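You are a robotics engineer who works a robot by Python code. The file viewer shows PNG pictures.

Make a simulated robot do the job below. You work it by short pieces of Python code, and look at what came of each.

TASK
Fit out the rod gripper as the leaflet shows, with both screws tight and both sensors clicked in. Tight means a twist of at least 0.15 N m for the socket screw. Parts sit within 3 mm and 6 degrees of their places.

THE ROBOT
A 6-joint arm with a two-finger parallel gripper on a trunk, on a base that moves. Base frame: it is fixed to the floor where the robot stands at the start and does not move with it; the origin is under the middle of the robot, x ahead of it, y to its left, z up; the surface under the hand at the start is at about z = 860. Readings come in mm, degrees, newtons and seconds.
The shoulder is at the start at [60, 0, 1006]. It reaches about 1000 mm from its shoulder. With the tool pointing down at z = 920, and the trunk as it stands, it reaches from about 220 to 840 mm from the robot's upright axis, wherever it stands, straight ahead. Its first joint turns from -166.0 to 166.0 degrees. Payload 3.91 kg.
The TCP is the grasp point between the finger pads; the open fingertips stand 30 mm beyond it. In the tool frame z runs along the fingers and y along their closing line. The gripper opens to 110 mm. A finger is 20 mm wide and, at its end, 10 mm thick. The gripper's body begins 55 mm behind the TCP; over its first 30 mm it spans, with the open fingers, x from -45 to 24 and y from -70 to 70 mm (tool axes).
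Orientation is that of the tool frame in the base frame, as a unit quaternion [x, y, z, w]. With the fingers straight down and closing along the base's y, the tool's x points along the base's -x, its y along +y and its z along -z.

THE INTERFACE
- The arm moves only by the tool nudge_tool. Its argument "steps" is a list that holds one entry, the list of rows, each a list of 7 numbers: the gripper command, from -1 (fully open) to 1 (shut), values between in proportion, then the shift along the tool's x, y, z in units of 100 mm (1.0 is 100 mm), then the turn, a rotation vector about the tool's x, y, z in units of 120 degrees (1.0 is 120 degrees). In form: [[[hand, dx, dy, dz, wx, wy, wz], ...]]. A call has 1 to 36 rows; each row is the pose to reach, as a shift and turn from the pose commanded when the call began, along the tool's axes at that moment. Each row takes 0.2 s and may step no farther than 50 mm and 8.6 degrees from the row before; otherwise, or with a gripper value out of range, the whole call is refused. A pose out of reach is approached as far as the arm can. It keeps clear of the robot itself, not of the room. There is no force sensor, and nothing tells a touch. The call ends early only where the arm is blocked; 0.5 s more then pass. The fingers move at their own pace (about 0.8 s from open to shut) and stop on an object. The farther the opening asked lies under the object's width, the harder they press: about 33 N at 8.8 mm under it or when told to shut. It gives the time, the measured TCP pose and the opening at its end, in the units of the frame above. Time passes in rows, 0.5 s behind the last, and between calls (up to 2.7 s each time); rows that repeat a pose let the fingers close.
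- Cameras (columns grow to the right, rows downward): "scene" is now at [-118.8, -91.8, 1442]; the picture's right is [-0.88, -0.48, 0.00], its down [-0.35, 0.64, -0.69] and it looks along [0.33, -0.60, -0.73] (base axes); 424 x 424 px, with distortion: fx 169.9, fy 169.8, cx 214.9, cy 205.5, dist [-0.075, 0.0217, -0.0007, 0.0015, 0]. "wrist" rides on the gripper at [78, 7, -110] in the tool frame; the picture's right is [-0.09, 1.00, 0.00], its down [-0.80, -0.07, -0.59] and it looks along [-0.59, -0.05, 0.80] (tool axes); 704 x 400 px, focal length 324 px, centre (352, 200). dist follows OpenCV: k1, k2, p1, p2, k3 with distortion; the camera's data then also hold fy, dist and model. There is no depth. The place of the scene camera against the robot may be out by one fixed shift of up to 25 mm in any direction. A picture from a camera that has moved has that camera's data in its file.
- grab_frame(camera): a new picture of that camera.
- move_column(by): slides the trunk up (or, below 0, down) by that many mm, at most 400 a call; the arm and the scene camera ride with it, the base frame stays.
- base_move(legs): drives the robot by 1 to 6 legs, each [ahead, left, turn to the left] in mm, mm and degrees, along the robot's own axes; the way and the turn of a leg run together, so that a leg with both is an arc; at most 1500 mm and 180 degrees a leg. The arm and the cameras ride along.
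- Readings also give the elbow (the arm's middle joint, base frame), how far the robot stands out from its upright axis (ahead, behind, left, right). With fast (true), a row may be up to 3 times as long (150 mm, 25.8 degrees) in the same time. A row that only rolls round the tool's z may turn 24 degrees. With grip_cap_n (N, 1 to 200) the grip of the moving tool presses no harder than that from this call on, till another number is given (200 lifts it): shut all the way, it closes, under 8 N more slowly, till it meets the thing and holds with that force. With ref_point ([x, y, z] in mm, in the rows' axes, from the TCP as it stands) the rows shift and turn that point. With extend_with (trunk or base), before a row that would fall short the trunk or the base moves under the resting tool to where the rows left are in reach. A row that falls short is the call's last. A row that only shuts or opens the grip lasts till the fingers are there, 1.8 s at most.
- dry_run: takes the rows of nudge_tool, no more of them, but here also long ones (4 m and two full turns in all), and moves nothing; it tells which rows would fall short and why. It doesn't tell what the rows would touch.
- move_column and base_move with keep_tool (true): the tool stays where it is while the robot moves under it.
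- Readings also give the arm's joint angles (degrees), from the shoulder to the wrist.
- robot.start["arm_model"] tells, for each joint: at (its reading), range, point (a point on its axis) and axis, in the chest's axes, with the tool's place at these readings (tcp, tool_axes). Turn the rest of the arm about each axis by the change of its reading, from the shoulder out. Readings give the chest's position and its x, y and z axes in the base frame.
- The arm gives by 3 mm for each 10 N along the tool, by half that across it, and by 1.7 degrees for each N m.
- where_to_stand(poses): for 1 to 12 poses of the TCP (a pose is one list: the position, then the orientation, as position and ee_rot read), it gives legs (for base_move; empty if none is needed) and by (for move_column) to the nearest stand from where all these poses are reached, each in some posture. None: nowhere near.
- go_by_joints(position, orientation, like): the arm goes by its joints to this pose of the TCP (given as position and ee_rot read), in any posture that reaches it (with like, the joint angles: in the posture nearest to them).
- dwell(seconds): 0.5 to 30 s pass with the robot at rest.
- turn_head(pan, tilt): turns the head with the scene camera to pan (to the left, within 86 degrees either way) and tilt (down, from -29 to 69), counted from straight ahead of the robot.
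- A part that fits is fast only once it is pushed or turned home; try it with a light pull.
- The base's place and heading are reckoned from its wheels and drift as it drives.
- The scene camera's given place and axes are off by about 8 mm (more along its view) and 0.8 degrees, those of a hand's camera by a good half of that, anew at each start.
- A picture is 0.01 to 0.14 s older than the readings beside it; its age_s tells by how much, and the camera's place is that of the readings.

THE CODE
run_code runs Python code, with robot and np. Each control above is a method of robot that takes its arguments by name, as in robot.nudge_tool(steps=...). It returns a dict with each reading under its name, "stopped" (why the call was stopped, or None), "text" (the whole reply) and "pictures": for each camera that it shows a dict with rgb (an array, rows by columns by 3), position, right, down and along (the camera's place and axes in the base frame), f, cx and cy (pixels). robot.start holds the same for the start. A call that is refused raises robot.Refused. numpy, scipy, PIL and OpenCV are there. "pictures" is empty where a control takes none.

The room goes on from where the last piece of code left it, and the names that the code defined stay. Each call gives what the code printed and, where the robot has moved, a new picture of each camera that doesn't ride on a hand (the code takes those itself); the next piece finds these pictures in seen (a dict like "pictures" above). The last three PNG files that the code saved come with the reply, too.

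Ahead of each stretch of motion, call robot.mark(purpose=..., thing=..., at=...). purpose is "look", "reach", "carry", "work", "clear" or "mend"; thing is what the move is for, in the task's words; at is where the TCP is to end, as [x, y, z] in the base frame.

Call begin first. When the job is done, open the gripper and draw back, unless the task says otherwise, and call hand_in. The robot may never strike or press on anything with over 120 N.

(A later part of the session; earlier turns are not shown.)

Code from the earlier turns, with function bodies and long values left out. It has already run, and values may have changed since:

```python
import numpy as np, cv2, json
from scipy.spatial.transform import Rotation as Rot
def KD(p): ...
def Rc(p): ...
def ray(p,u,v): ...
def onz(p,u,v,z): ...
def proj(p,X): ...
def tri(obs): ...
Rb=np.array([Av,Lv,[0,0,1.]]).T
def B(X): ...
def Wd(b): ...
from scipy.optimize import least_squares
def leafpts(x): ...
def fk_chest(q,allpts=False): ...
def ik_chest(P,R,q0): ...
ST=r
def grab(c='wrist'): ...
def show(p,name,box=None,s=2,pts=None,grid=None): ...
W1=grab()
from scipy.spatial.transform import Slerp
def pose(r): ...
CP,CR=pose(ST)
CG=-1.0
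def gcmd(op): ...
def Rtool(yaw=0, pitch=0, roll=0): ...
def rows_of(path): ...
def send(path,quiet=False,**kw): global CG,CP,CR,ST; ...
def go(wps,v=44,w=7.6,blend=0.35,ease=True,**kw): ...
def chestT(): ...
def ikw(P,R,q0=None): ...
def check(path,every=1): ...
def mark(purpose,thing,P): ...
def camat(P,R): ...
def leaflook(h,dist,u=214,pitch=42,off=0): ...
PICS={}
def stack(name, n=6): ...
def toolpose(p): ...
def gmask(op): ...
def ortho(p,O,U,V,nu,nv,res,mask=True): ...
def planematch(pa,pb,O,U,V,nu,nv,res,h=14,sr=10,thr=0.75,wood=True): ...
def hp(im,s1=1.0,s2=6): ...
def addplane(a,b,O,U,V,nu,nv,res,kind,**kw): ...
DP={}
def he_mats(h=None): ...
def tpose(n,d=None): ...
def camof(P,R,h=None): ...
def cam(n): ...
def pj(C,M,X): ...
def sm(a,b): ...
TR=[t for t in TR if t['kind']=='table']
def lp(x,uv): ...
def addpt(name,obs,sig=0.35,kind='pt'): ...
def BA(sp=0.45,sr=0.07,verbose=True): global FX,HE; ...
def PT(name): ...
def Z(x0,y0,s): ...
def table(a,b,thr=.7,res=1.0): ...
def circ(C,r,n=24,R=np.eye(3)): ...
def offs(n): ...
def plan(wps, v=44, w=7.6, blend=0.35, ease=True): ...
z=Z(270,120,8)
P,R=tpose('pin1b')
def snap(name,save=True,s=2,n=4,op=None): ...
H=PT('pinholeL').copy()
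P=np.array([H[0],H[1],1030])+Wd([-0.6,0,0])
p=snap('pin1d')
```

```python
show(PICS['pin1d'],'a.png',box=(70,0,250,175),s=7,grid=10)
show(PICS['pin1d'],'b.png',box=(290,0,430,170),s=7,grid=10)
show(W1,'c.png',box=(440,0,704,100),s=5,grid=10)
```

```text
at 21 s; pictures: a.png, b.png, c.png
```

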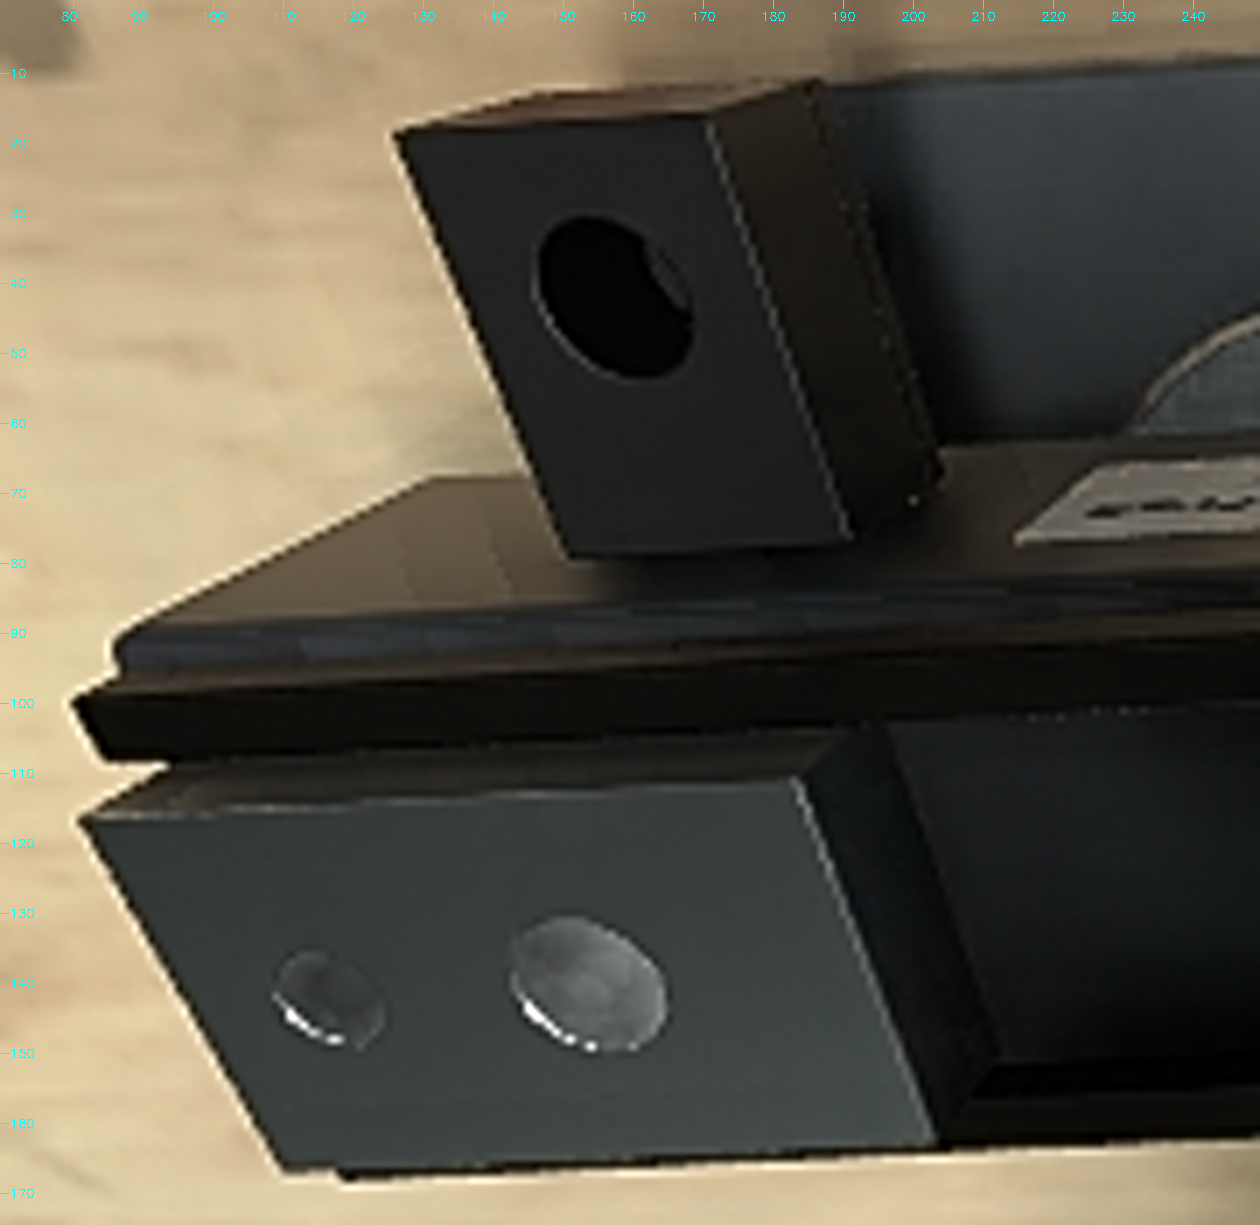

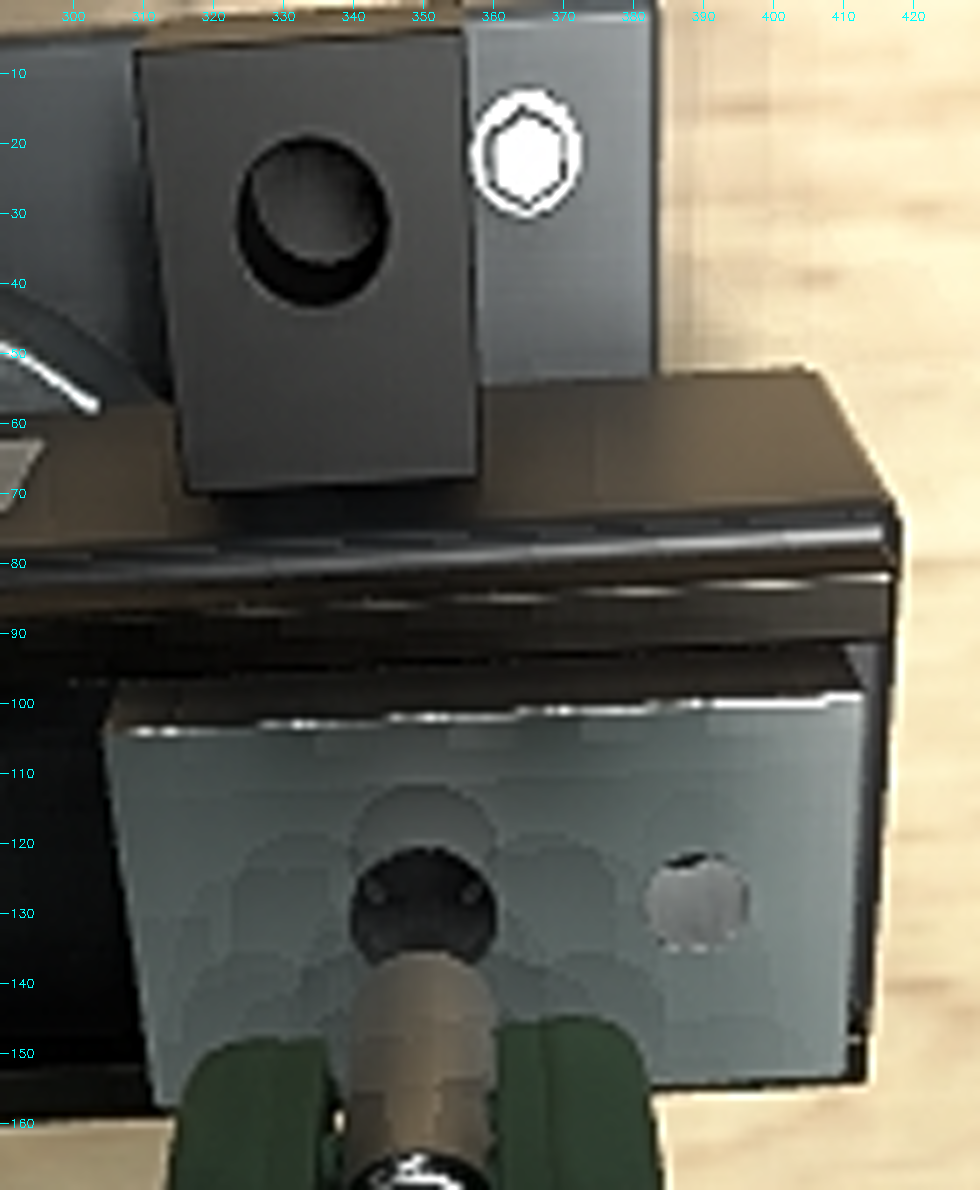

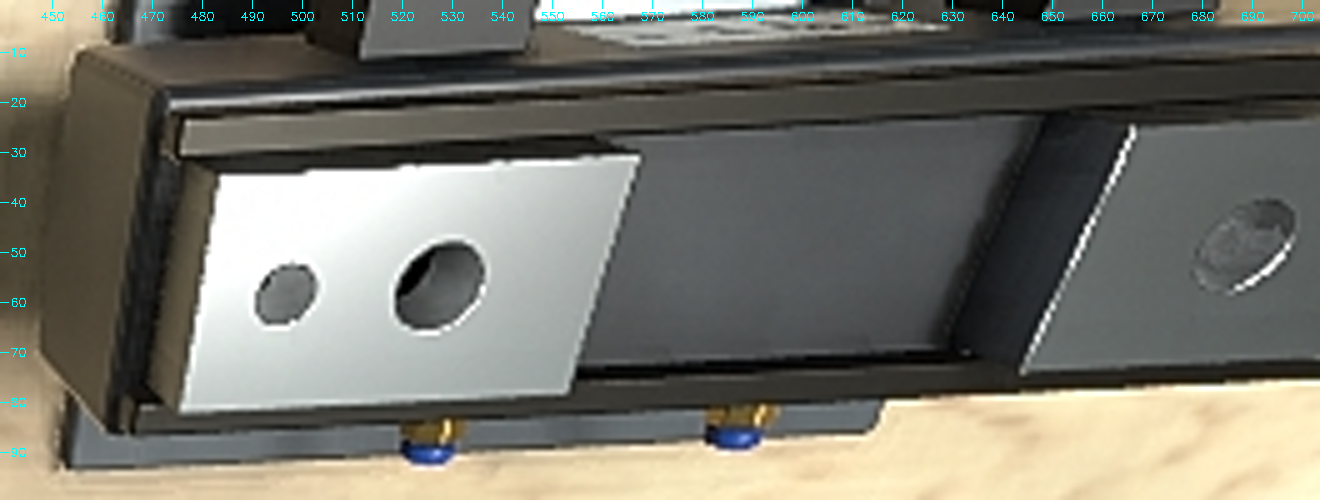

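```python
za=Z(70,0,7);zb=Z(290,0,7);zw=Z(440,0,5);zf=Z(250,50,5);zr=Z(0,95,6)
table('pin1d','fix1');table('pin1d','rack1');table('pin1d','w1');table('pin1d','pin1a');table('pin1c','pin1b');table('pin1c','pin1a')
addpt('pinholeR',[('pin1d',*za(588,985))],)
addpt('screwholeR',[('pin1d',*za(329,1001))])
addpt('pinholeL',[('pin1d',349.9,129.9)]);[t for t in TR if t['name']=='pinholeL'][0]['sig']=.35
addpt('screwholeL',[('pin1d',389.0,128.3),('rack1',*zr(1080,732))])
addpt('sensholeL',[('pin1d',*zb(314,221))])
addpt('sensholeR',[('pin1d',*za(614,298)),('fix1',*zf(319,246))])
addpt('jR1',[('pin1d',*za(938,1143)),('rack1',*zr(279,860))])
addpt('jR2',[('pin1d',*za(797,779)),('fix1',*zf(441,511)),('w1',*zw(640,155)),('rack1',*zr(110,662))],sig=.5)
addpt('jR3',[('pin1d',*za(77,820)),('fix1',*zf(52,532)),('w1',*zw(218,175))],sig=.5)
addpt('jR4',[('pin1d',*za(283,1171)),('fix1',*zf(92,709)),('w1',*zw(180,412))],sig=.5)
addpt('jL1',[('pin1d',*zb(106,734)),('w1',*zw(1133,126))])
addpt('jL2',[('pin1d',*zb(863,693))])
addpt('jL3',[('pin1d',*zb(845,1075)),('rack1',*zr(1228,823))],sig=.5)
addpt('jL4',[('pin1d',*zb(158,1107)),('rack1',*zr(778,842)),('fix1',*zf(880,670)),('w1',*zw(1022,373))],sig=.5)
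addpt('pinA',[('pin1c',349.2,175.8)])
BA(sp=.7,sr=.07)
```

```text
pin1d fix1 22
pin1d rack1 3
pin1d w1 16
pin1d pin1a 8
pin1c pin1b 28
pin1c pin1a 23
pinholeR [ 625.29 -439.3   963.83] [[0.1, 0.4], [-0.1, 0.1], [-0.1, -0.6]]
screwholeR [ 624.84 -463.39  963.75] [[0.0, 0.2], [-0.0, 0.3], [-0.2, -0.7]]
pinholeL [ 628.8  -315.81  963.92] [[-0.0, 0.2], [0.0, -0.0], [-0.1, -0.3]]
screwholeL [ 629.69 -291.91  963.89] [[-0.1, -0.4], [0.1, 0.3]]
sensholeL [ 578.88 -321.33  930.26] [[0.1, 0.3], [0.4, 0.1], [-0.6, -0.7]]
sensholeR [ 575.86 -430.96  930.13] [[0.1, -0.5], [-0.1, 0.4]]
jR1 [ 643.41 -413.69  963.84] [[0.3, 1.0], [-0.4, -0.6], [-0.2, -1.1], [0.2, 0.4]]
jR2 [ 608.5  -413.35  963.34] [[-0.1, -0.5], [-0.2, 0.2], [0.1, -0.2], [0.5, 0.3]]
jR3 [ 606.85 -476.45  963.1 ] [[0.2, -0.7], [-0.5, 0.1], [0.2, 0.5]]
jR4 [ 641.93 -477.56  963.42] [[-0.4, -0.3], [0.5, 0.4], [-0.3, -0.2]]
jL1 [ 610.59 -340.84  963.03] [[0.2, 0.2], [-0.0, 0.3], [-0.1, -0.9], [-0.4, 0.2]]
jL2 [ 612.92 -277.88  962.4 ] [[0.3, 0.2], [0.2, 0.1], [-0.6, -0.4]]
jL3 [ 648.06 -278.54  963.23] [[-0.3, -0.8], [0.3, 0.6]]
jL4 [ 645.73 -341.9   963.8 ] [[-0.0, -0.9], [0.2, 0.3], [0.1, 0.9], [-0.3, -0.6]]
pinA [577.82 -16.41 897.67] [[0.2, -0.1], [-0.1, -0.1], [-0.2, 0.1], [0.1, 0.3]]
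HE [ 6.22  1.75 -6.58  0.19 -0.16 -0.17] sd [0.33 0.19 0.75 0.05 0.07 0.06] FX [  9.14  29.46   1.07 860.34] sd [0.11 0.64 0.29 0.84] rms 0.29998162790710825 n 260 tip res 0.8630678929768294
  fix1 [-0.26 -0.19  1.38  0.05 -0.07  0.02]
  leaf1 [-0.04 -0.47 -0.04 -0.01  0.   -0.  ]
  leaf2 [-1.    1.11 -0.52  0.01  0.03  0.  ]
  pin1a [-0.54 -0.02  0.93  0.04 -0.02 -0.05]
  pin1b [-0.36  0.74  0.02  0.02  0.04 -0.01]
  pin1c [ 0.53 -0.67 -0.67  0.03 -0.04 -0.03]
  pin1d [-0.42  0.26 -0.05 -0.02  0.05  0.09]
  rack1 [ 1.8  -0.45 -0.43 -0.12  0.02 -0.01]
  w1 [ 0.31 -0.28 -0.61 -0.05  0.02  0.08]
  pinholeR [ 625.33 -439.52  963.43] 0.18
  screwholeR [ 624.87 -463.58  963.42] 0.28
  sensholeL [ 578.72 -321.37  930.09] 0.16
  pinholeL [ 628.85 -316.01  963.06] 0.53
  jL1 [ 610.67 -341.    962.47] 0.08
  jL2 [ 612.74 -277.85  962.11] 0.34
  jR1 [ 643.55 -413.9   963.46] 0.86
  blkL [ 600.96 -308.56  929.87] 0.18
  pinA [577.74 -16.43 897.75] 0.31
  pinB [578.44  23.3  899.16] 0.42
  rk1 [563.99  44.35 875.93] 0.5
  rk2 [594.95  42.96 879.1 ] 0.01
  rk3 [ 556.61 -195.3   877.71] 0.03
  rk4 [ 556.36 -211.54  863.88] 0.21
  sens1 [ 572.97 -176.29  921.66] 0.65
  sens2 [ 573.89 -136.25  921.88] 0.16
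  scr1 [575.58 -96.43 901.27] 0.06
  scr2 [576.67 -56.11 901.28] 0.33
  screwholeL [ 629.49 -291.94  963.41] 0.18
  sensholeR [ 575.63 -431.03  930.32] 0.23
  jR2 [ 608.55 -413.64  962.94] 0.36
  jR3 [ 606.83 -476.67  962.96] 0.5
  jR4 [ 641.99 -477.68  963.  ] 0.66
  jL3 [ 647.92 -278.53  962.75] 0.22
  jL4 [ 645.9  -342.1   963.19] 0.66
at 21 s; pictures: none, as the robot has not moved
```

```python
from scipy.ndimage import map_coordinates
def tcam(n=None):
    c=camof(np.zeros(3),np.eye(3))
    if n: c['rgb']=PICS[n]['rgb']
    return c
def P2(c,X): return pj(np.array(c['position']),Rc(c),np.asarray(X,float))
def edges(rgb,uv,nrm,rng=2.0,minc=6,pol=None):
    t=np.arange(-rng-.75,rng+.76,.25)
    tan=np.c_[-nrm[:,1],nrm[:,0]]
    prof=0
    for k in (-.7,0,.7):
        pts=uv[:,None]+t[None,:,None]*nrm[:,None]+k*tan[:,None]
        prof=prof+np.stack([map_coordinates(rgb[...,c].astype(float),[pts[...,1],pts[...,0]],order=1,mode='nearest') for c in range(3)],-1)/3
    d=prof[:,4:]-prof[:,:-4];tt=t[2:-2]
    g=np.linalg.norm(d,axis=2)/np.sqrt(3)
    if pol is not None: g=g*((d.sum(2)*np.asarray(pol).reshape(-1,1)>0)|(np.asarray(pol).reshape(-1,1)==0))
    gw=g*np.exp(-(tt/(rng*1.3))**2/2)
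    i=gw.argmax(1);off=np.zeros(len(uv));w=np.zeros(len(uv))
    for k in range(len(uv)):
        j=i[k]
        if j==0 or j==len(tt)-1 or g[k,j]<minc: continue
        a,b=max(j-3,0),min(j+4,len(tt));ww=np.maximum(g[k,a:b]-.6*g[k,j],0)
        off[k]=(ww*tt[a:b]).sum()/ww.sum();w[k]=min(1,g[k,j]/(3*minc))
    ins=(uv[:,0]>3)&(uv[:,0]<700)&(uv[:,1]>3)&(uv[:,1]<396)
    return off,w*ins
def arc(C,r,a0=0,a1=360,n=24,R=np.eye(3)):
    t=np.radians(np.linspace(a0,a1,n,endpoint=(a1-a0)<360))
    return np.array(C)+r*np.c_[np.cos(t),np.sin(t),0*t]@R.T, np.c_[-np.sin(t),np.cos(t),0*t]@R.T
def seg(A,Bq,n=10,m=0.08):
    A=np.array(A,float);Bq=np.array(Bq,float);t=np.linspace(m,1-m,n)[:,None];d=Bq-A
    return A+t*d,np.tile(d/np.linalg.norm(d),(n,1))
def cat(L): return np.vstack([l[0] for l in L]),np.vstack([l[1] for l in L])
def efit(model,x0,sig0,rngs=(3,2,1.5,1.2),minc=6,draw=None,box=None,s=8,se=.35):
    # model(x)-> list of (cam, X, T)
    x=np.array(x0,float);x0=x.copy();sig0=np.array(sig0,float)
    for rng in rngs:
        tg=[]
        for c,X,T in model(x):
            uv=P2(c,X);t=P2(c,X+T*.1)-uv;t/=np.linalg.norm(t,axis=1)[:,None];nr=np.c_[-t[:,1],t[:,0]]
            off,w=edges(c['rgb'],uv,nr,rng,minc)
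            if 'mask' in c: w=w*c['mask'][np.clip(uv[:,1].round().astype(int),0,399),np.clip(uv[:,0].round().astype(int),0,703)]
            tg.append((uv+off[:,None]*nr,nr,w))
        def f(x):
            e=np.concatenate([((P2(c,X)-q)*nr).sum(1)*w/se for (c,X,T),(q,nr,w) in zip(model(x),tg)])
            return np.r_[np.sign(e)*np.sqrt(2*np.log1p(e*e/2)),(x-x0)/sig0]
        so=least_squares(f,x,x_scale=sig0);x=so.x
    sd=np.sqrt(np.diag(np.linalg.inv(so.jac.T@so.jac)))
    e=np.concatenate([((P2(c,X)-q)*nr).sum(1)[w>0] for (c,X,T),(q,nr,w) in zip(model(x),tg)])
    print('fit',x,'sd',sd,'n',len(e),'med',np.median(np.abs(e)).round(2))
    if draw is not None:
        c,X,T=model(x)[draw[1] if isinstance(draw,tuple) else 0]
        show(c['rgb'],draw[0] if isinstance(draw,tuple) else draw,box=box,s=s,pts=P2(c,X),grid=10)
    return x
def sil(c,A,Bq,r,n=8,m=.08):
    A=np.array(A,float);Bq=np.array(Bq,float);ax=(Bq-A)/np.linalg.norm(Bq-A)
    v=c['position']-A;v-=ax*(v@ax);d=np.linalg.norm(v);v/=d;w=np.cross(ax,v);out=[]
    for s in (-1,1):
        o=r*(v*r/d+s*w*np.sqrt(1-(r/d)**2));out.append(seg(A+o,Bq+o,n,m))
    return out
P,R=tpose('pin1c');pt=R.T@(PT('pinA')-P);print('pin top in tool',pt)
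for n in ('pin1c','pin1d'):
    c=tcam(n)
    def m(x):
        L=[arc([x[0],x[1],pt[2]],x[2],0,360,30)]
        return [(c,*cat(L))]
    x=efit(m,[pt[0],pt[1],4.5],[2,2,.5],draw=n+'.png',box=(320,125,380,195),s=12)
```

```text
pin top in tool [-0.85 -0.18 18.47]
fit [-1.54 -0.08  4.77] sd [0.06 0.06 0.04] n 30 med 0.22
fit [-1.17 -0.15  4.52] sd [0.06 0.06 0.04] n 30 med 0.21
at 21 s; pictures: pin1c.png, pin1d.png
```

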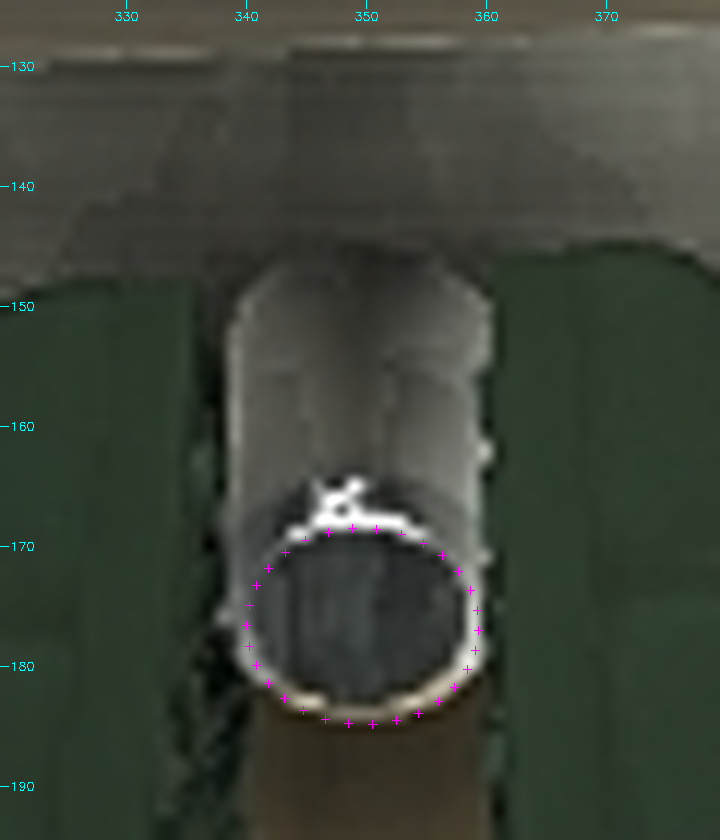

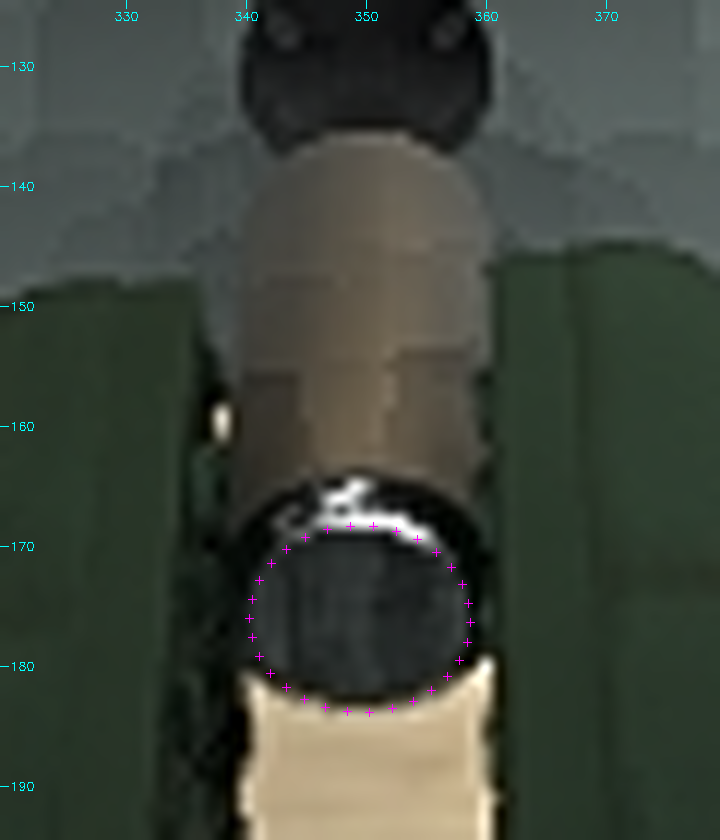

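```python
c=tcam('pin1d')
def m(x):
    A=np.array([pt[0],x[0],x[1]])
    return [(c,*cat([arc(A,x[2],-50,50,12)]+sil(c,A,A-[0,0,9],x[2],4)))]
x=efit(m,[0,51,5.9],[1,3,.2],draw='a.png',box=(320,110,380,195),s=12)
# fixture model
def Fpose(x): return Wd(x[:3]),Rb@Rot.from_euler('z',x[3],degrees=True).as_matrix()
FD=dict(pin=61.8,scr=85.8,j0=36.2,j1=99.6,jw=17.6,sx=-50.,sy=54.8,sz=-33.,rp=6.4,rs=4.3,rn=6.5)
def fixedges(D,jaw=True,pins=(1,1)):
    L=[]
    for k,s in enumerate((-1,1)):
        if jaw:
            if pins[k]: L.append(arc([0,s*D['pin'],0],D['rp'],n=20))
            L.append(arc([0,s*D['scr'],0],D['rs'],n=14))
            q=[[-D['jw'],s*D['j0'],0],[D['jw'],s*D['j0'],0],[D['jw'],s*D['j1'],0],[-D['jw'],s*D['j1'],0]]
            L+=[seg(q[i],q[(i+1)%4],8) for i in range(4)]
        L.append(arc([D['sx'],s*D['sy'],D['sz']],D['rn'],n=20))
    return cat(L)
def camm(n,extra=None):
    c=cam(n);c['mask']=gmask(PICS[n]['open']);return c
keys=list(FD)
cs=[camm(n) for n in ('pin1d','fix1','rack1','w1')]
cs[0]['mask'][133:200,335:365]=0
def m(x):
    D=dict(zip(keys,x[4:]));o,R=Fpose(x);X,T=fixedges(D)
    return [(c,X@R.T+o,T@R.T) for c in cs]
x=efit(m,[627.1,-377.8,963.2,-1.63]+[FD[k] for k in keys],[1,1,1,.3]+[1]*len(keys),rngs=(1.5,1.2,1),draw='b.png',box=(70,0,430,180),s=4)
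FIX=x[:4].copy();FD=dict(zip(keys,x[4:]));print({k:round(v,2) for k,v in FD.items()})
def Fw(p): o,R=Fpose(FIX);return o+R@np.array(p,float)
P,R=tpose('pin1d');print('hole in tool',R.T@(Fw([0,FD['pin'],0])-P),'vertical in tool',np.degrees(R.T@[0,0,-1]))
P,R=tpose('pin1c');print('vertical in tool at grasp',np.degrees(R.T@[0,0,-1]))
```

```text
fit [-0.21 51.49  5.87] sd [0.12 0.31 0.12] n 16 med 0.07
fit [ 627.29 -377.82  962.96   -1.63   61.83   85.71   35.97   99.52   17.86  -49.95   54.87  -33.04    6.49    4.48    6.55] sd [0.03 0.02 0.04 0.02 0.05 0.07 0.04 0.05 0.04 0.05 0.04 0.1  0.03 0.05 0.03] n 465 med 0.17
{'pin': np.float64(61.83), 'scr': np.float64(85.71), 'j0': np.float64(35.97), 'j1': np.float64(99.52), 'jw': np.float64(17.86), 'sx': np.float64(-49.95), 'sy': np.float64(54.87), 'sz': np.float64(-33.04), 'rp': np.float64(6.49), 'rs': np.float64(4.48), 'rn': np.float64(6.55)}
hole in tool [-0.15 -0.45 69.34] vertical in tool [ 0.09 -0.12 57.3 ]
vertical in tool at grasp [ 0.13 -0.1  57.3 ]
at 21 s; pictures: a.png, b.png
```

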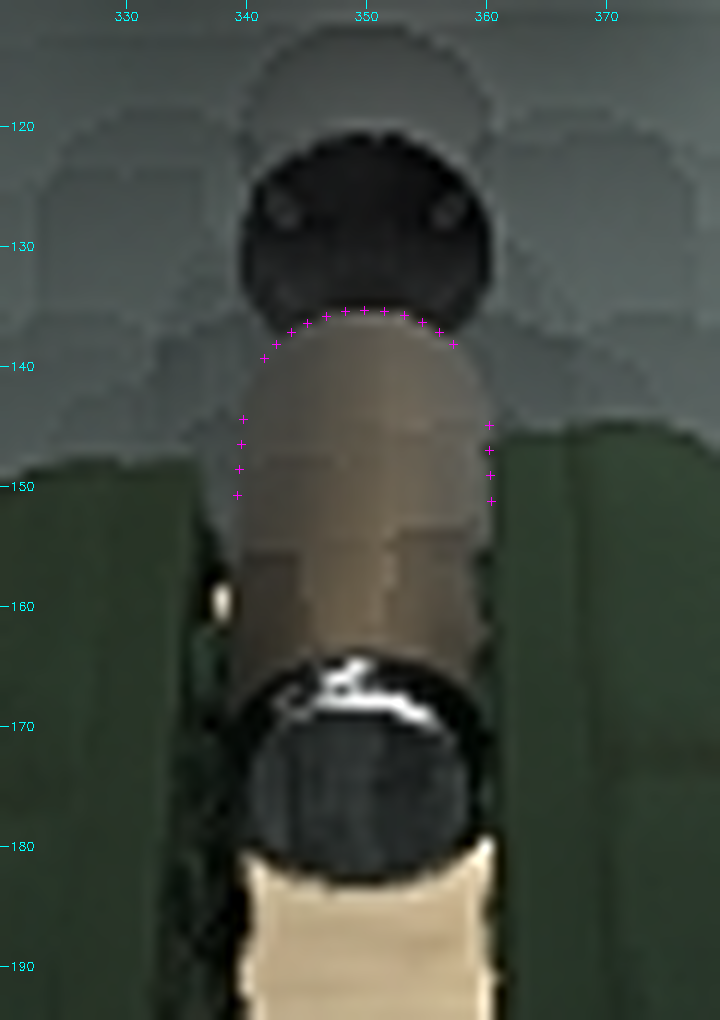

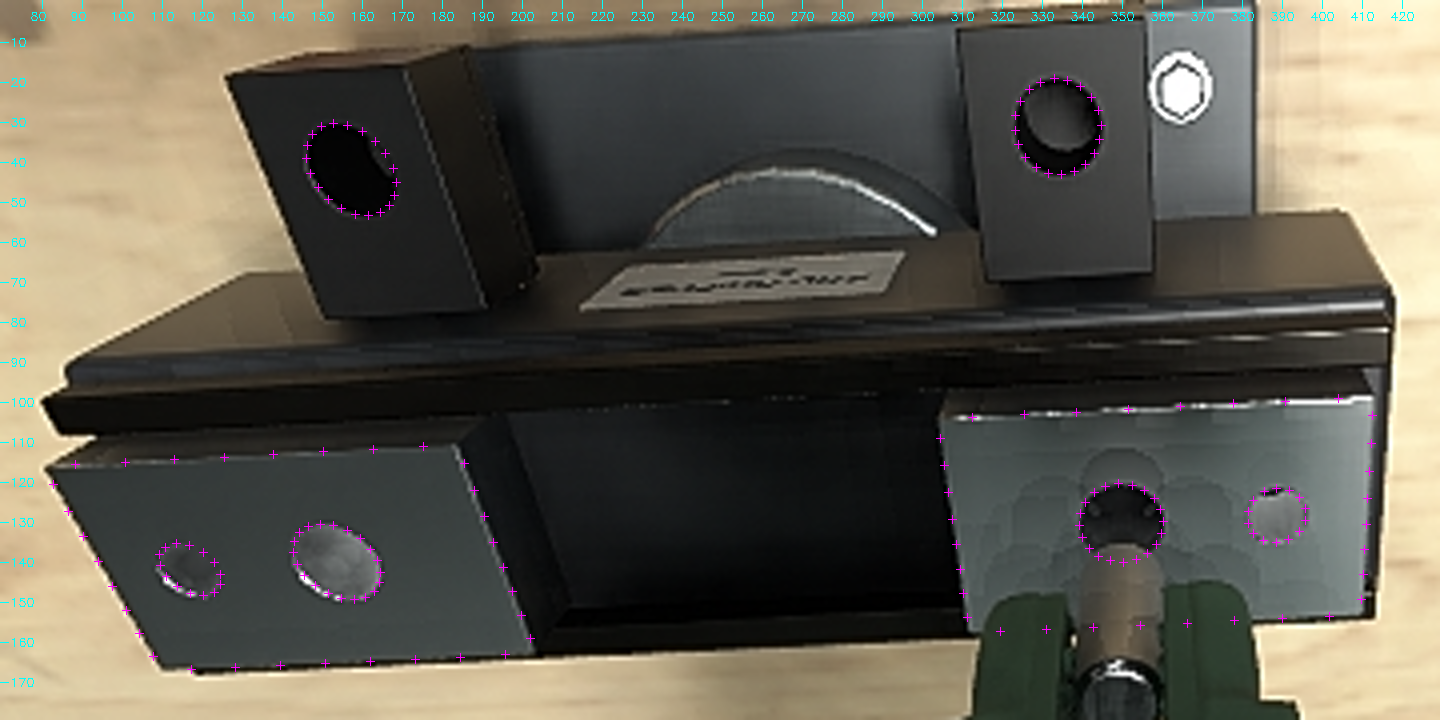

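```python
def locate(n,XT,mask=None,sp=.8,sr=.1,draw=None,box=(0,0,704,260),s=2,rngs=(3,2,1.5,1.2)):
    X,T=XT;p=PICS[n];tpose(n);mk=gmask(p['open']) if mask is None else mask
    def m(x):
        c=camof(*tpose(n,x));c['rgb']=p['rgb'];c['mask']=mk;return [(c,X,T)]
    DP[n]=efit(m,np.zeros(6),[sp]*3+[sr]*3,draw=draw,box=box,s=s,rngs=rngs)
    return tpose(n)
def fixw(**kw):
    o,R=Fpose(FIX);X,T=fixedges(FD,**kw);return X@R.T+o,T@R.T
def tmove(d): return CP+CR@np.array(d,float)
P1=CP+Wd([-0.75,-0.25,0])
r=go([(P1+[0,0,-11],CR,1,11),(P1+[0,0,-23],CR,1,5)],ease=False)
p=snap('pin1e',save=False)
mk=gmask(10.5);mk[133:200,335:365]=0
P,R=locate('pin1e',fixw(pins=(1,0)),mask=mk)
print('hole in tool',R.T@(Fw([0,FD['pin'],0])-P),B(offs('pin1e')[0]),B(offs('pin1d')[0]))
show(p,'a.png',box=(290,110,420,200),s=9,grid=10)
```

```text
t 22.6 at [ 627.32 -315.88 1007.3 ] err [-0.04  0.19  0.3 ] rot err [-0.04  0.11  0.11] open 10.5 q [-29.1, 26.9, 0.0, 88.3, -0.1, 64.7, 29.4] stopped None
fit [ 0.2  -0.12  0.85  0.02  0.1  -0.06] sd [0.1  0.08 0.15 0.06 0.07 0.03] n 115 med 0.17
hole in tool [-0.64 -0.08 45.01] [0.99 0.12 0.97] [0.68 0.11 2.3 ]
at 23 s; pictures: scene, a.png
```

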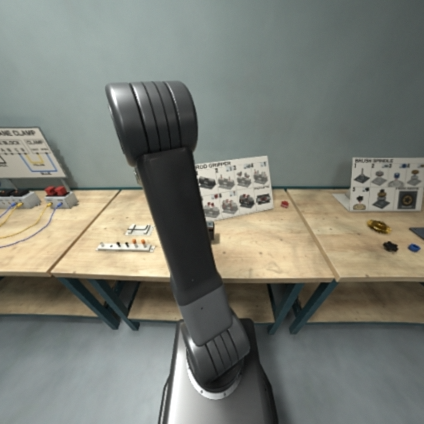

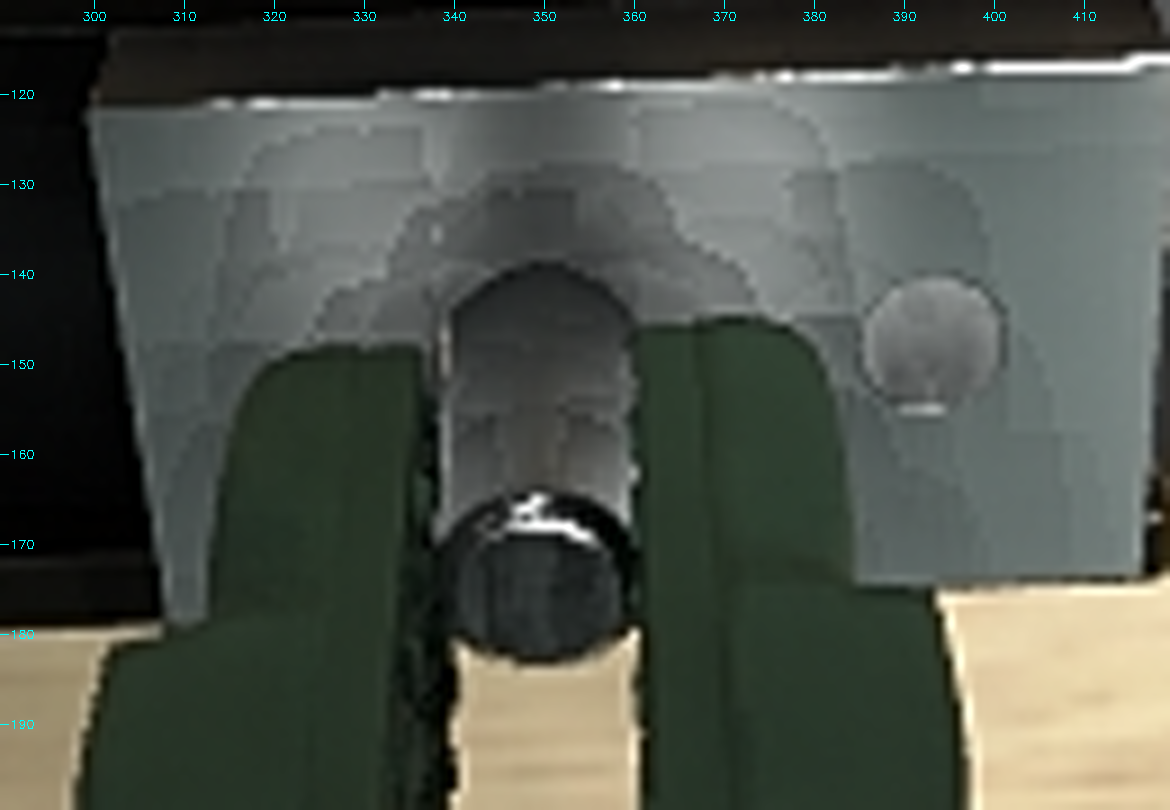

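```python
r=go([(CP+[0,0,-13.5],CR,1,4.5)],ease=False)
p=snap('pin1f',save=False)
mk=gmask(10.5);mk[133:200,335:365]=0
P,R=locate('pin1f',fixw(pins=(1,0)),mask=mk)
print('hole in tool',R.T@(Fw([0,FD['pin'],0])-P),B(offs('pin1f')[0]))
show(p,'a.png',box=(290,110,420,200),s=9,grid=10)
```

```text
t 23.4 at [ 626.2  -316.24  995.4 ] err [-1.16 -0.16  1.9 ] rot err [ 0.   -0.36 -0.03] open 10.5 q [-29.1, 27.7, 0.0, 89.5, -0.2, 62.6, 29.5] stopped None
fit [ 0.57  0.23 -0.99  0.02  0.09 -0.04] sd [0.09 0.08 0.15 0.06 0.07 0.03] n 109 med 0.14
hole in tool [-0.83  0.28 33.77] [ 0.63 -0.32  3.22]
at 23 s; pictures: scene, a.png
```

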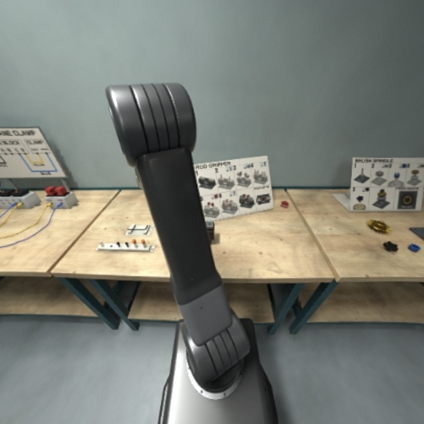

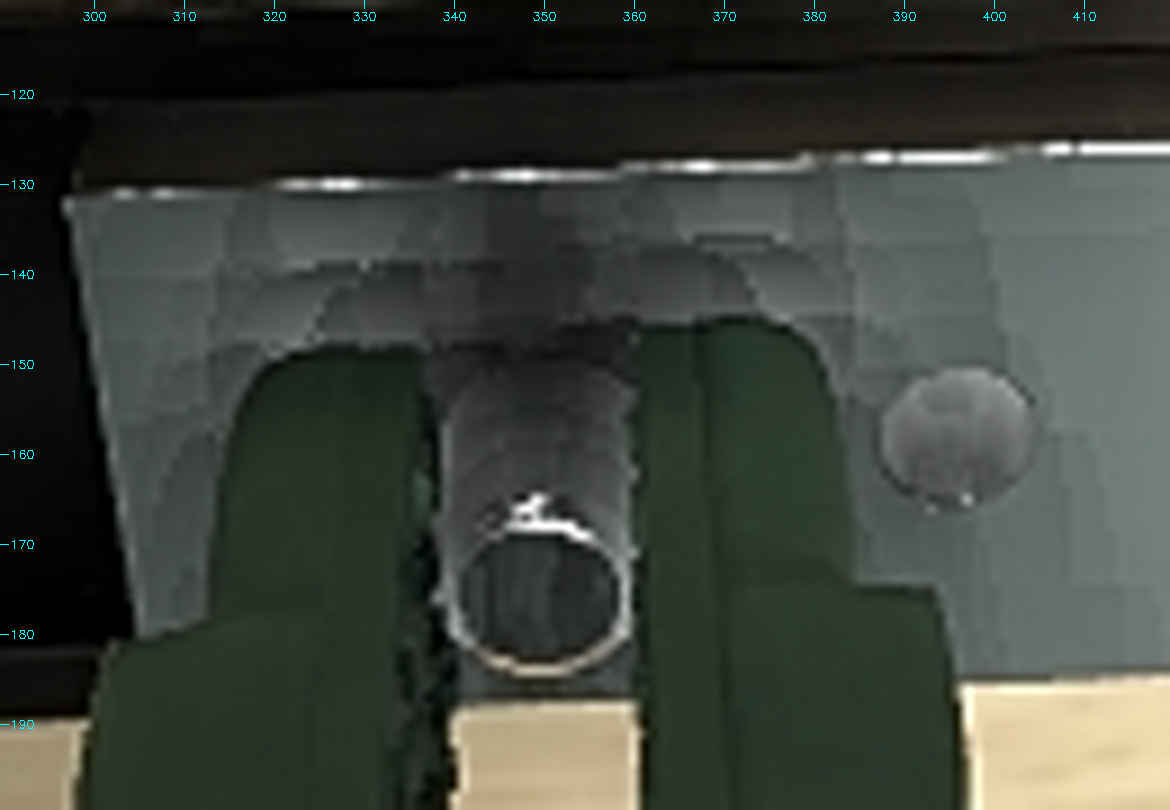

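```python
mark('work','dowel pin',CP+[0,0,-4])
r=go([(CP+[0,0,-4],CR,1,2.1)],ease=False)
p=snap('pin1g',save=False)
P,R=locate('pin1g',fixw(pins=(1,0)),mask=mk)
print('hole in tool',R.T@(Fw([0,FD['pin'],0])-P),B(offs('pin1g')[0]))
show(p,'a.png',box=(290,110,420,200),s=9,grid=10)
```

```text
t 23.9 at [ 626.12 -316.3   995.3 ] err [-1.24 -0.22  5.8 ] rot err [ 0.   -0.36  0.11] open 10.5 q [-29.1, 27.7, 0.0, 89.5, -0.1, 62.3, 29.5] stopped None
fit [-1.08  0.81 -0.45 -0.03  0.03  0.02] sd [0.09 0.08 0.15 0.06 0.07 0.03] n 110 med 0.14
hole in tool [-0.77  0.29 33.58] [ 0.7  -0.37  7.03]
at 24 s; pictures: scene, a.png
```

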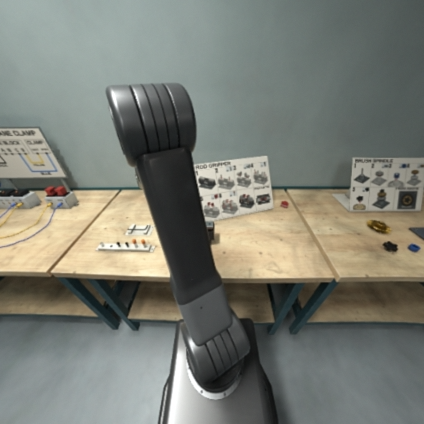

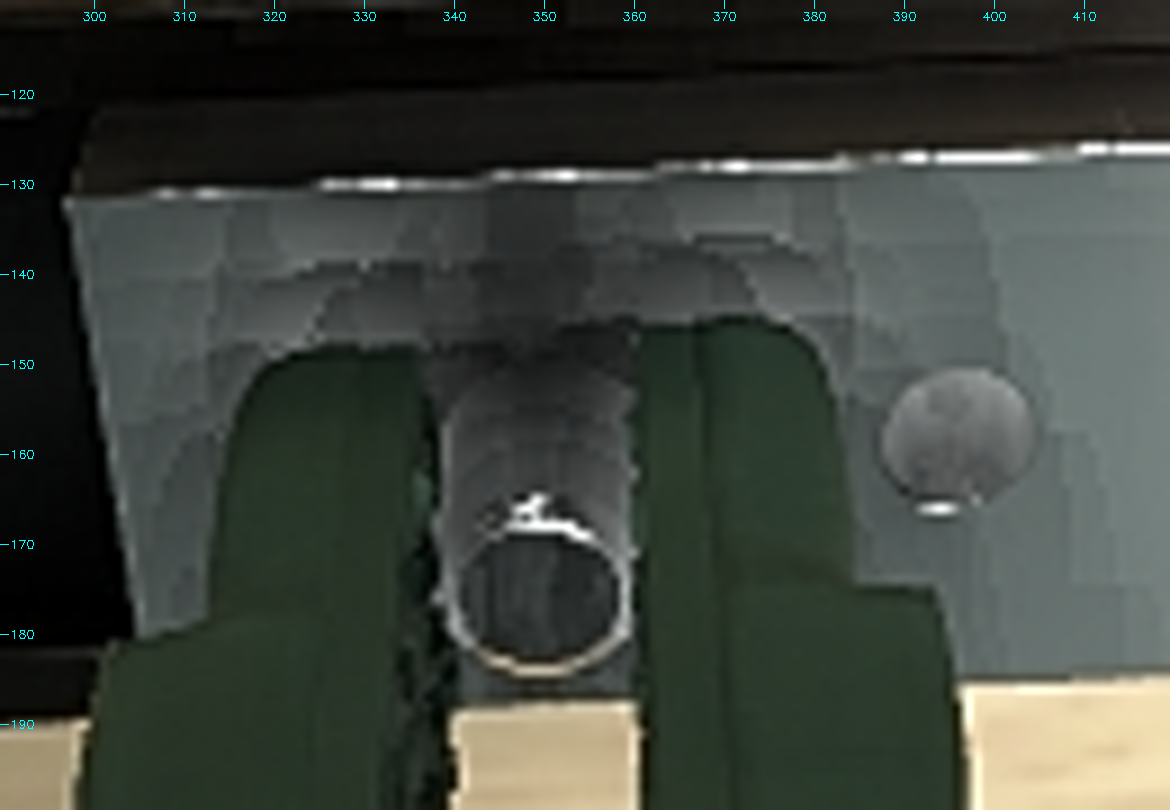

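```python
def hold(n,g=None): return [(CP.copy(),CR.copy(),CG if g is None else g)]*n
def release(op,unload=0.,n=3):
    P=CP+[0,0,unload]
    return [(P,CR,CG)]*(1 if unload else 0)+[(P,CR,gcmd(op))]*n
def chain(pre,wps,**kw):
    # plan wps as they follow the rows pre
    global CP,CR,CG
    s=(CP,CR,CG);CP,CR,CG=pre[-1]
    try: out=plan(wps,**kw)
    finally: CP,CR,CG=s
    return pre+out
PIN1=dict(grasp=PICS['pin1c']['CP'].copy())
g=gcmd(26)
mark('clear','dowel pin',CP+[0,0,35])
path=chain(release(26,5.5),[(CP+[0,0,35],CR,g,25)])
r=send(path)
p=snap('pin1h',save=False,op=26)
G=Wd([578.9,24.0,913.7])
mark('reach','dowel pin',G)
r=go([(Wd([615,-230,1030]),CR,g),(Wd([585,-20,985]),CR,g),(G+[0,0,40],CR,g),(G,CR,g,22)])
p=snap('pin2b',save=False)
show(PICS['pin1h'],'b.png',box=(290,90,420,200),s=7,grid=10)
show(p,'a.png',box=(270,110,460,215),s=7,grid=10)
```

```text
t 26.5 at [ 626.55 -315.21 1025.3 ] err [-0.81  0.86  0.8 ] rot err [-0.04  0.11  0.11] open 25.7 q [-29.1, 25.6, 0.0, 87.1, 0.1, 67.4, 29.3] stopped None
t 29.3 at [579.49  25.07 915.3 ] err [0.59 1.07 1.6 ] rot err [-0.04  0.11  0.11] open 25.7 q [-58.6, 53.1, 0.0, 59.0, 0.1, 67.8, 58.9] stopped None
at 29 s; pictures: scene, b.png, a.png
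```

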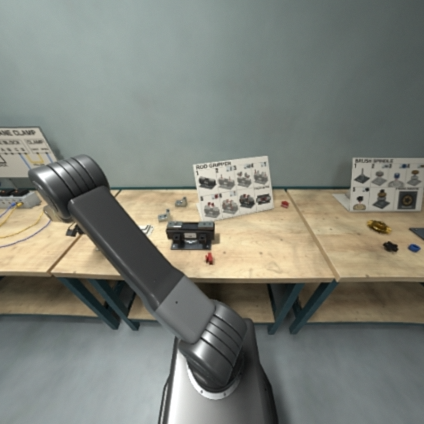

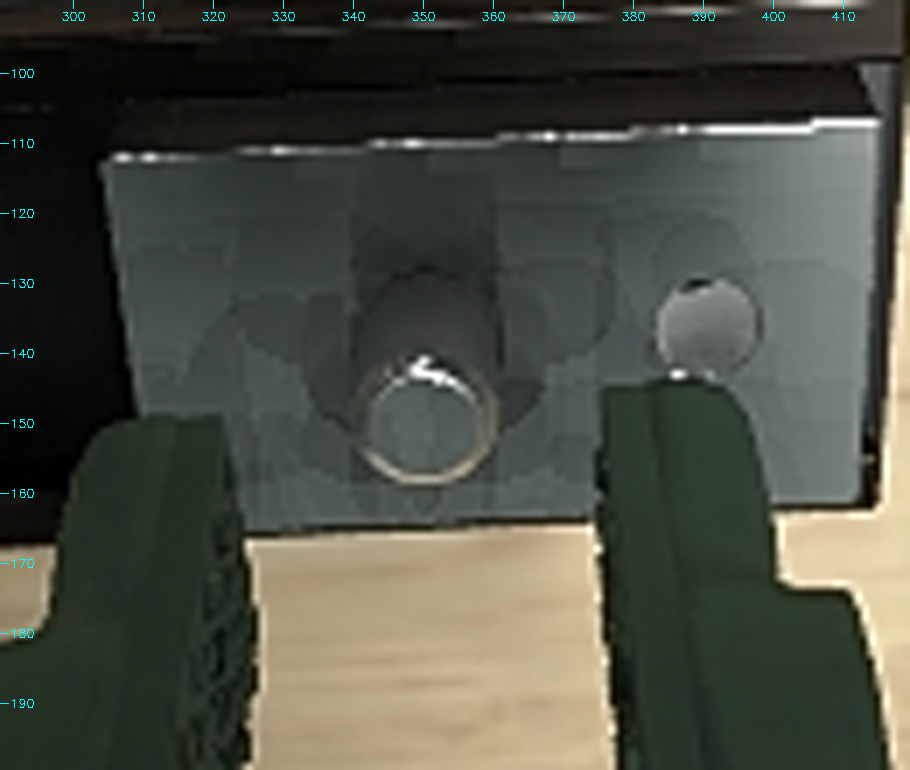

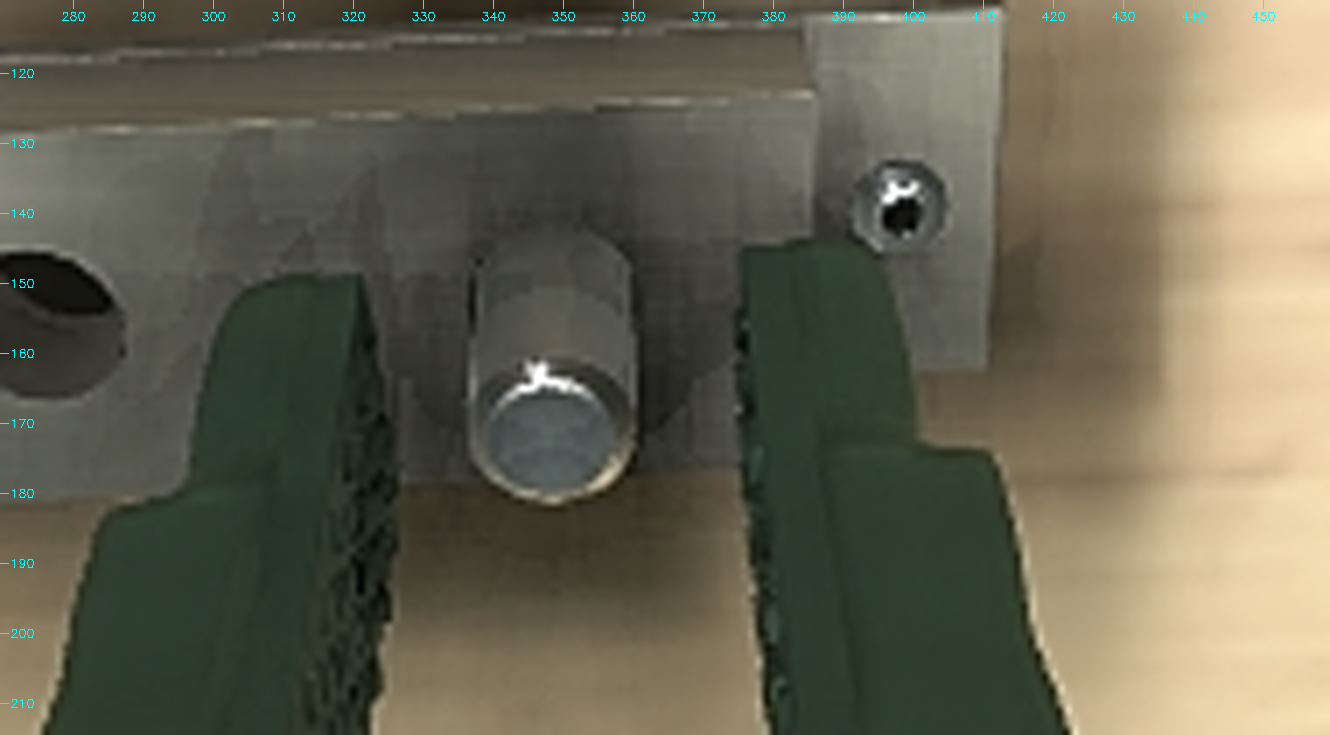

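```python
table('pin2b','pin1c');table('pin2b','pin1a');table('pin2b','rack1')
addpt('pinB',[('pin2b',348.5,172.3)])
z=Z(270,110,7)
addpt('rk1',[('pin2b',*z(815,92))])
BA(sp=.7,sr=.07,verbose=False)
P,R=tpose('pin2b');pt2=R.T@(PT('pinB')-P);print(B(PT('pinB')),pt2,B(offs('pin2b')[0]))
P1=CP+Wd([-0.5,-0.4,0])
pre=[(P1,CR,1.0)]*4
H=Fw([0,-FD['pin'],0]);P=np.array([H[0],H[1],1024])+Wd([-0.7,0,0])
mark('carry','dowel pin',np.array([H[0],H[1],995]))
r=send(chain(pre,[(P1+[0,0,32],CR,1,22),(Wd([600,-110,1025]),CR,1),(Wd([620,-260,1050]),CR,1),(Wd([624,-400,1048]),CR,1),(P,CR,1,30)]))
p=snap('pin2d')
show(p,'a.png',box=(280,100,460,200),s=8,grid=10)
```

```text
pin2b pin1c 10
pin2b pin1a 22
pin2b rack1 9
pinB [578.64  23.57 898.51] [[0.2, -0.4], [-0.1, 0.4], [-0.2, -0.0]]
rk1 [563.87  44.   876.59] [[-0.4, -0.2], [0.1, 0.6], [0.1, -0.7]]
HE [ 6.18  1.86 -6.63  0.22 -0.15 -0.15] sd [0.33 0.18 0.75 0.04 0.06 0.06] FX [  9.14  29.45   1.08 860.34] sd [0.11 0.64 0.29 0.83] rms 0.3075702531653267 n 301 tip res 0.8568191535630376
[578.73  23.58 898.33] [ 1.17 -0.48 18.3 ] [ 1.   -0.    2.93]
t 34.7 at [ 624.95 -441.26 1026.3 ] err [ 0.12 -1.64  2.3 ] rot err [0.03 0.25 0.11] open 10.4 q [-14.0, 21.9, 0.0, 92.2, 0.0, 66.0, 14.3] stopped None
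at 35 s; pictures: scene, pin2d.png, a.png
```

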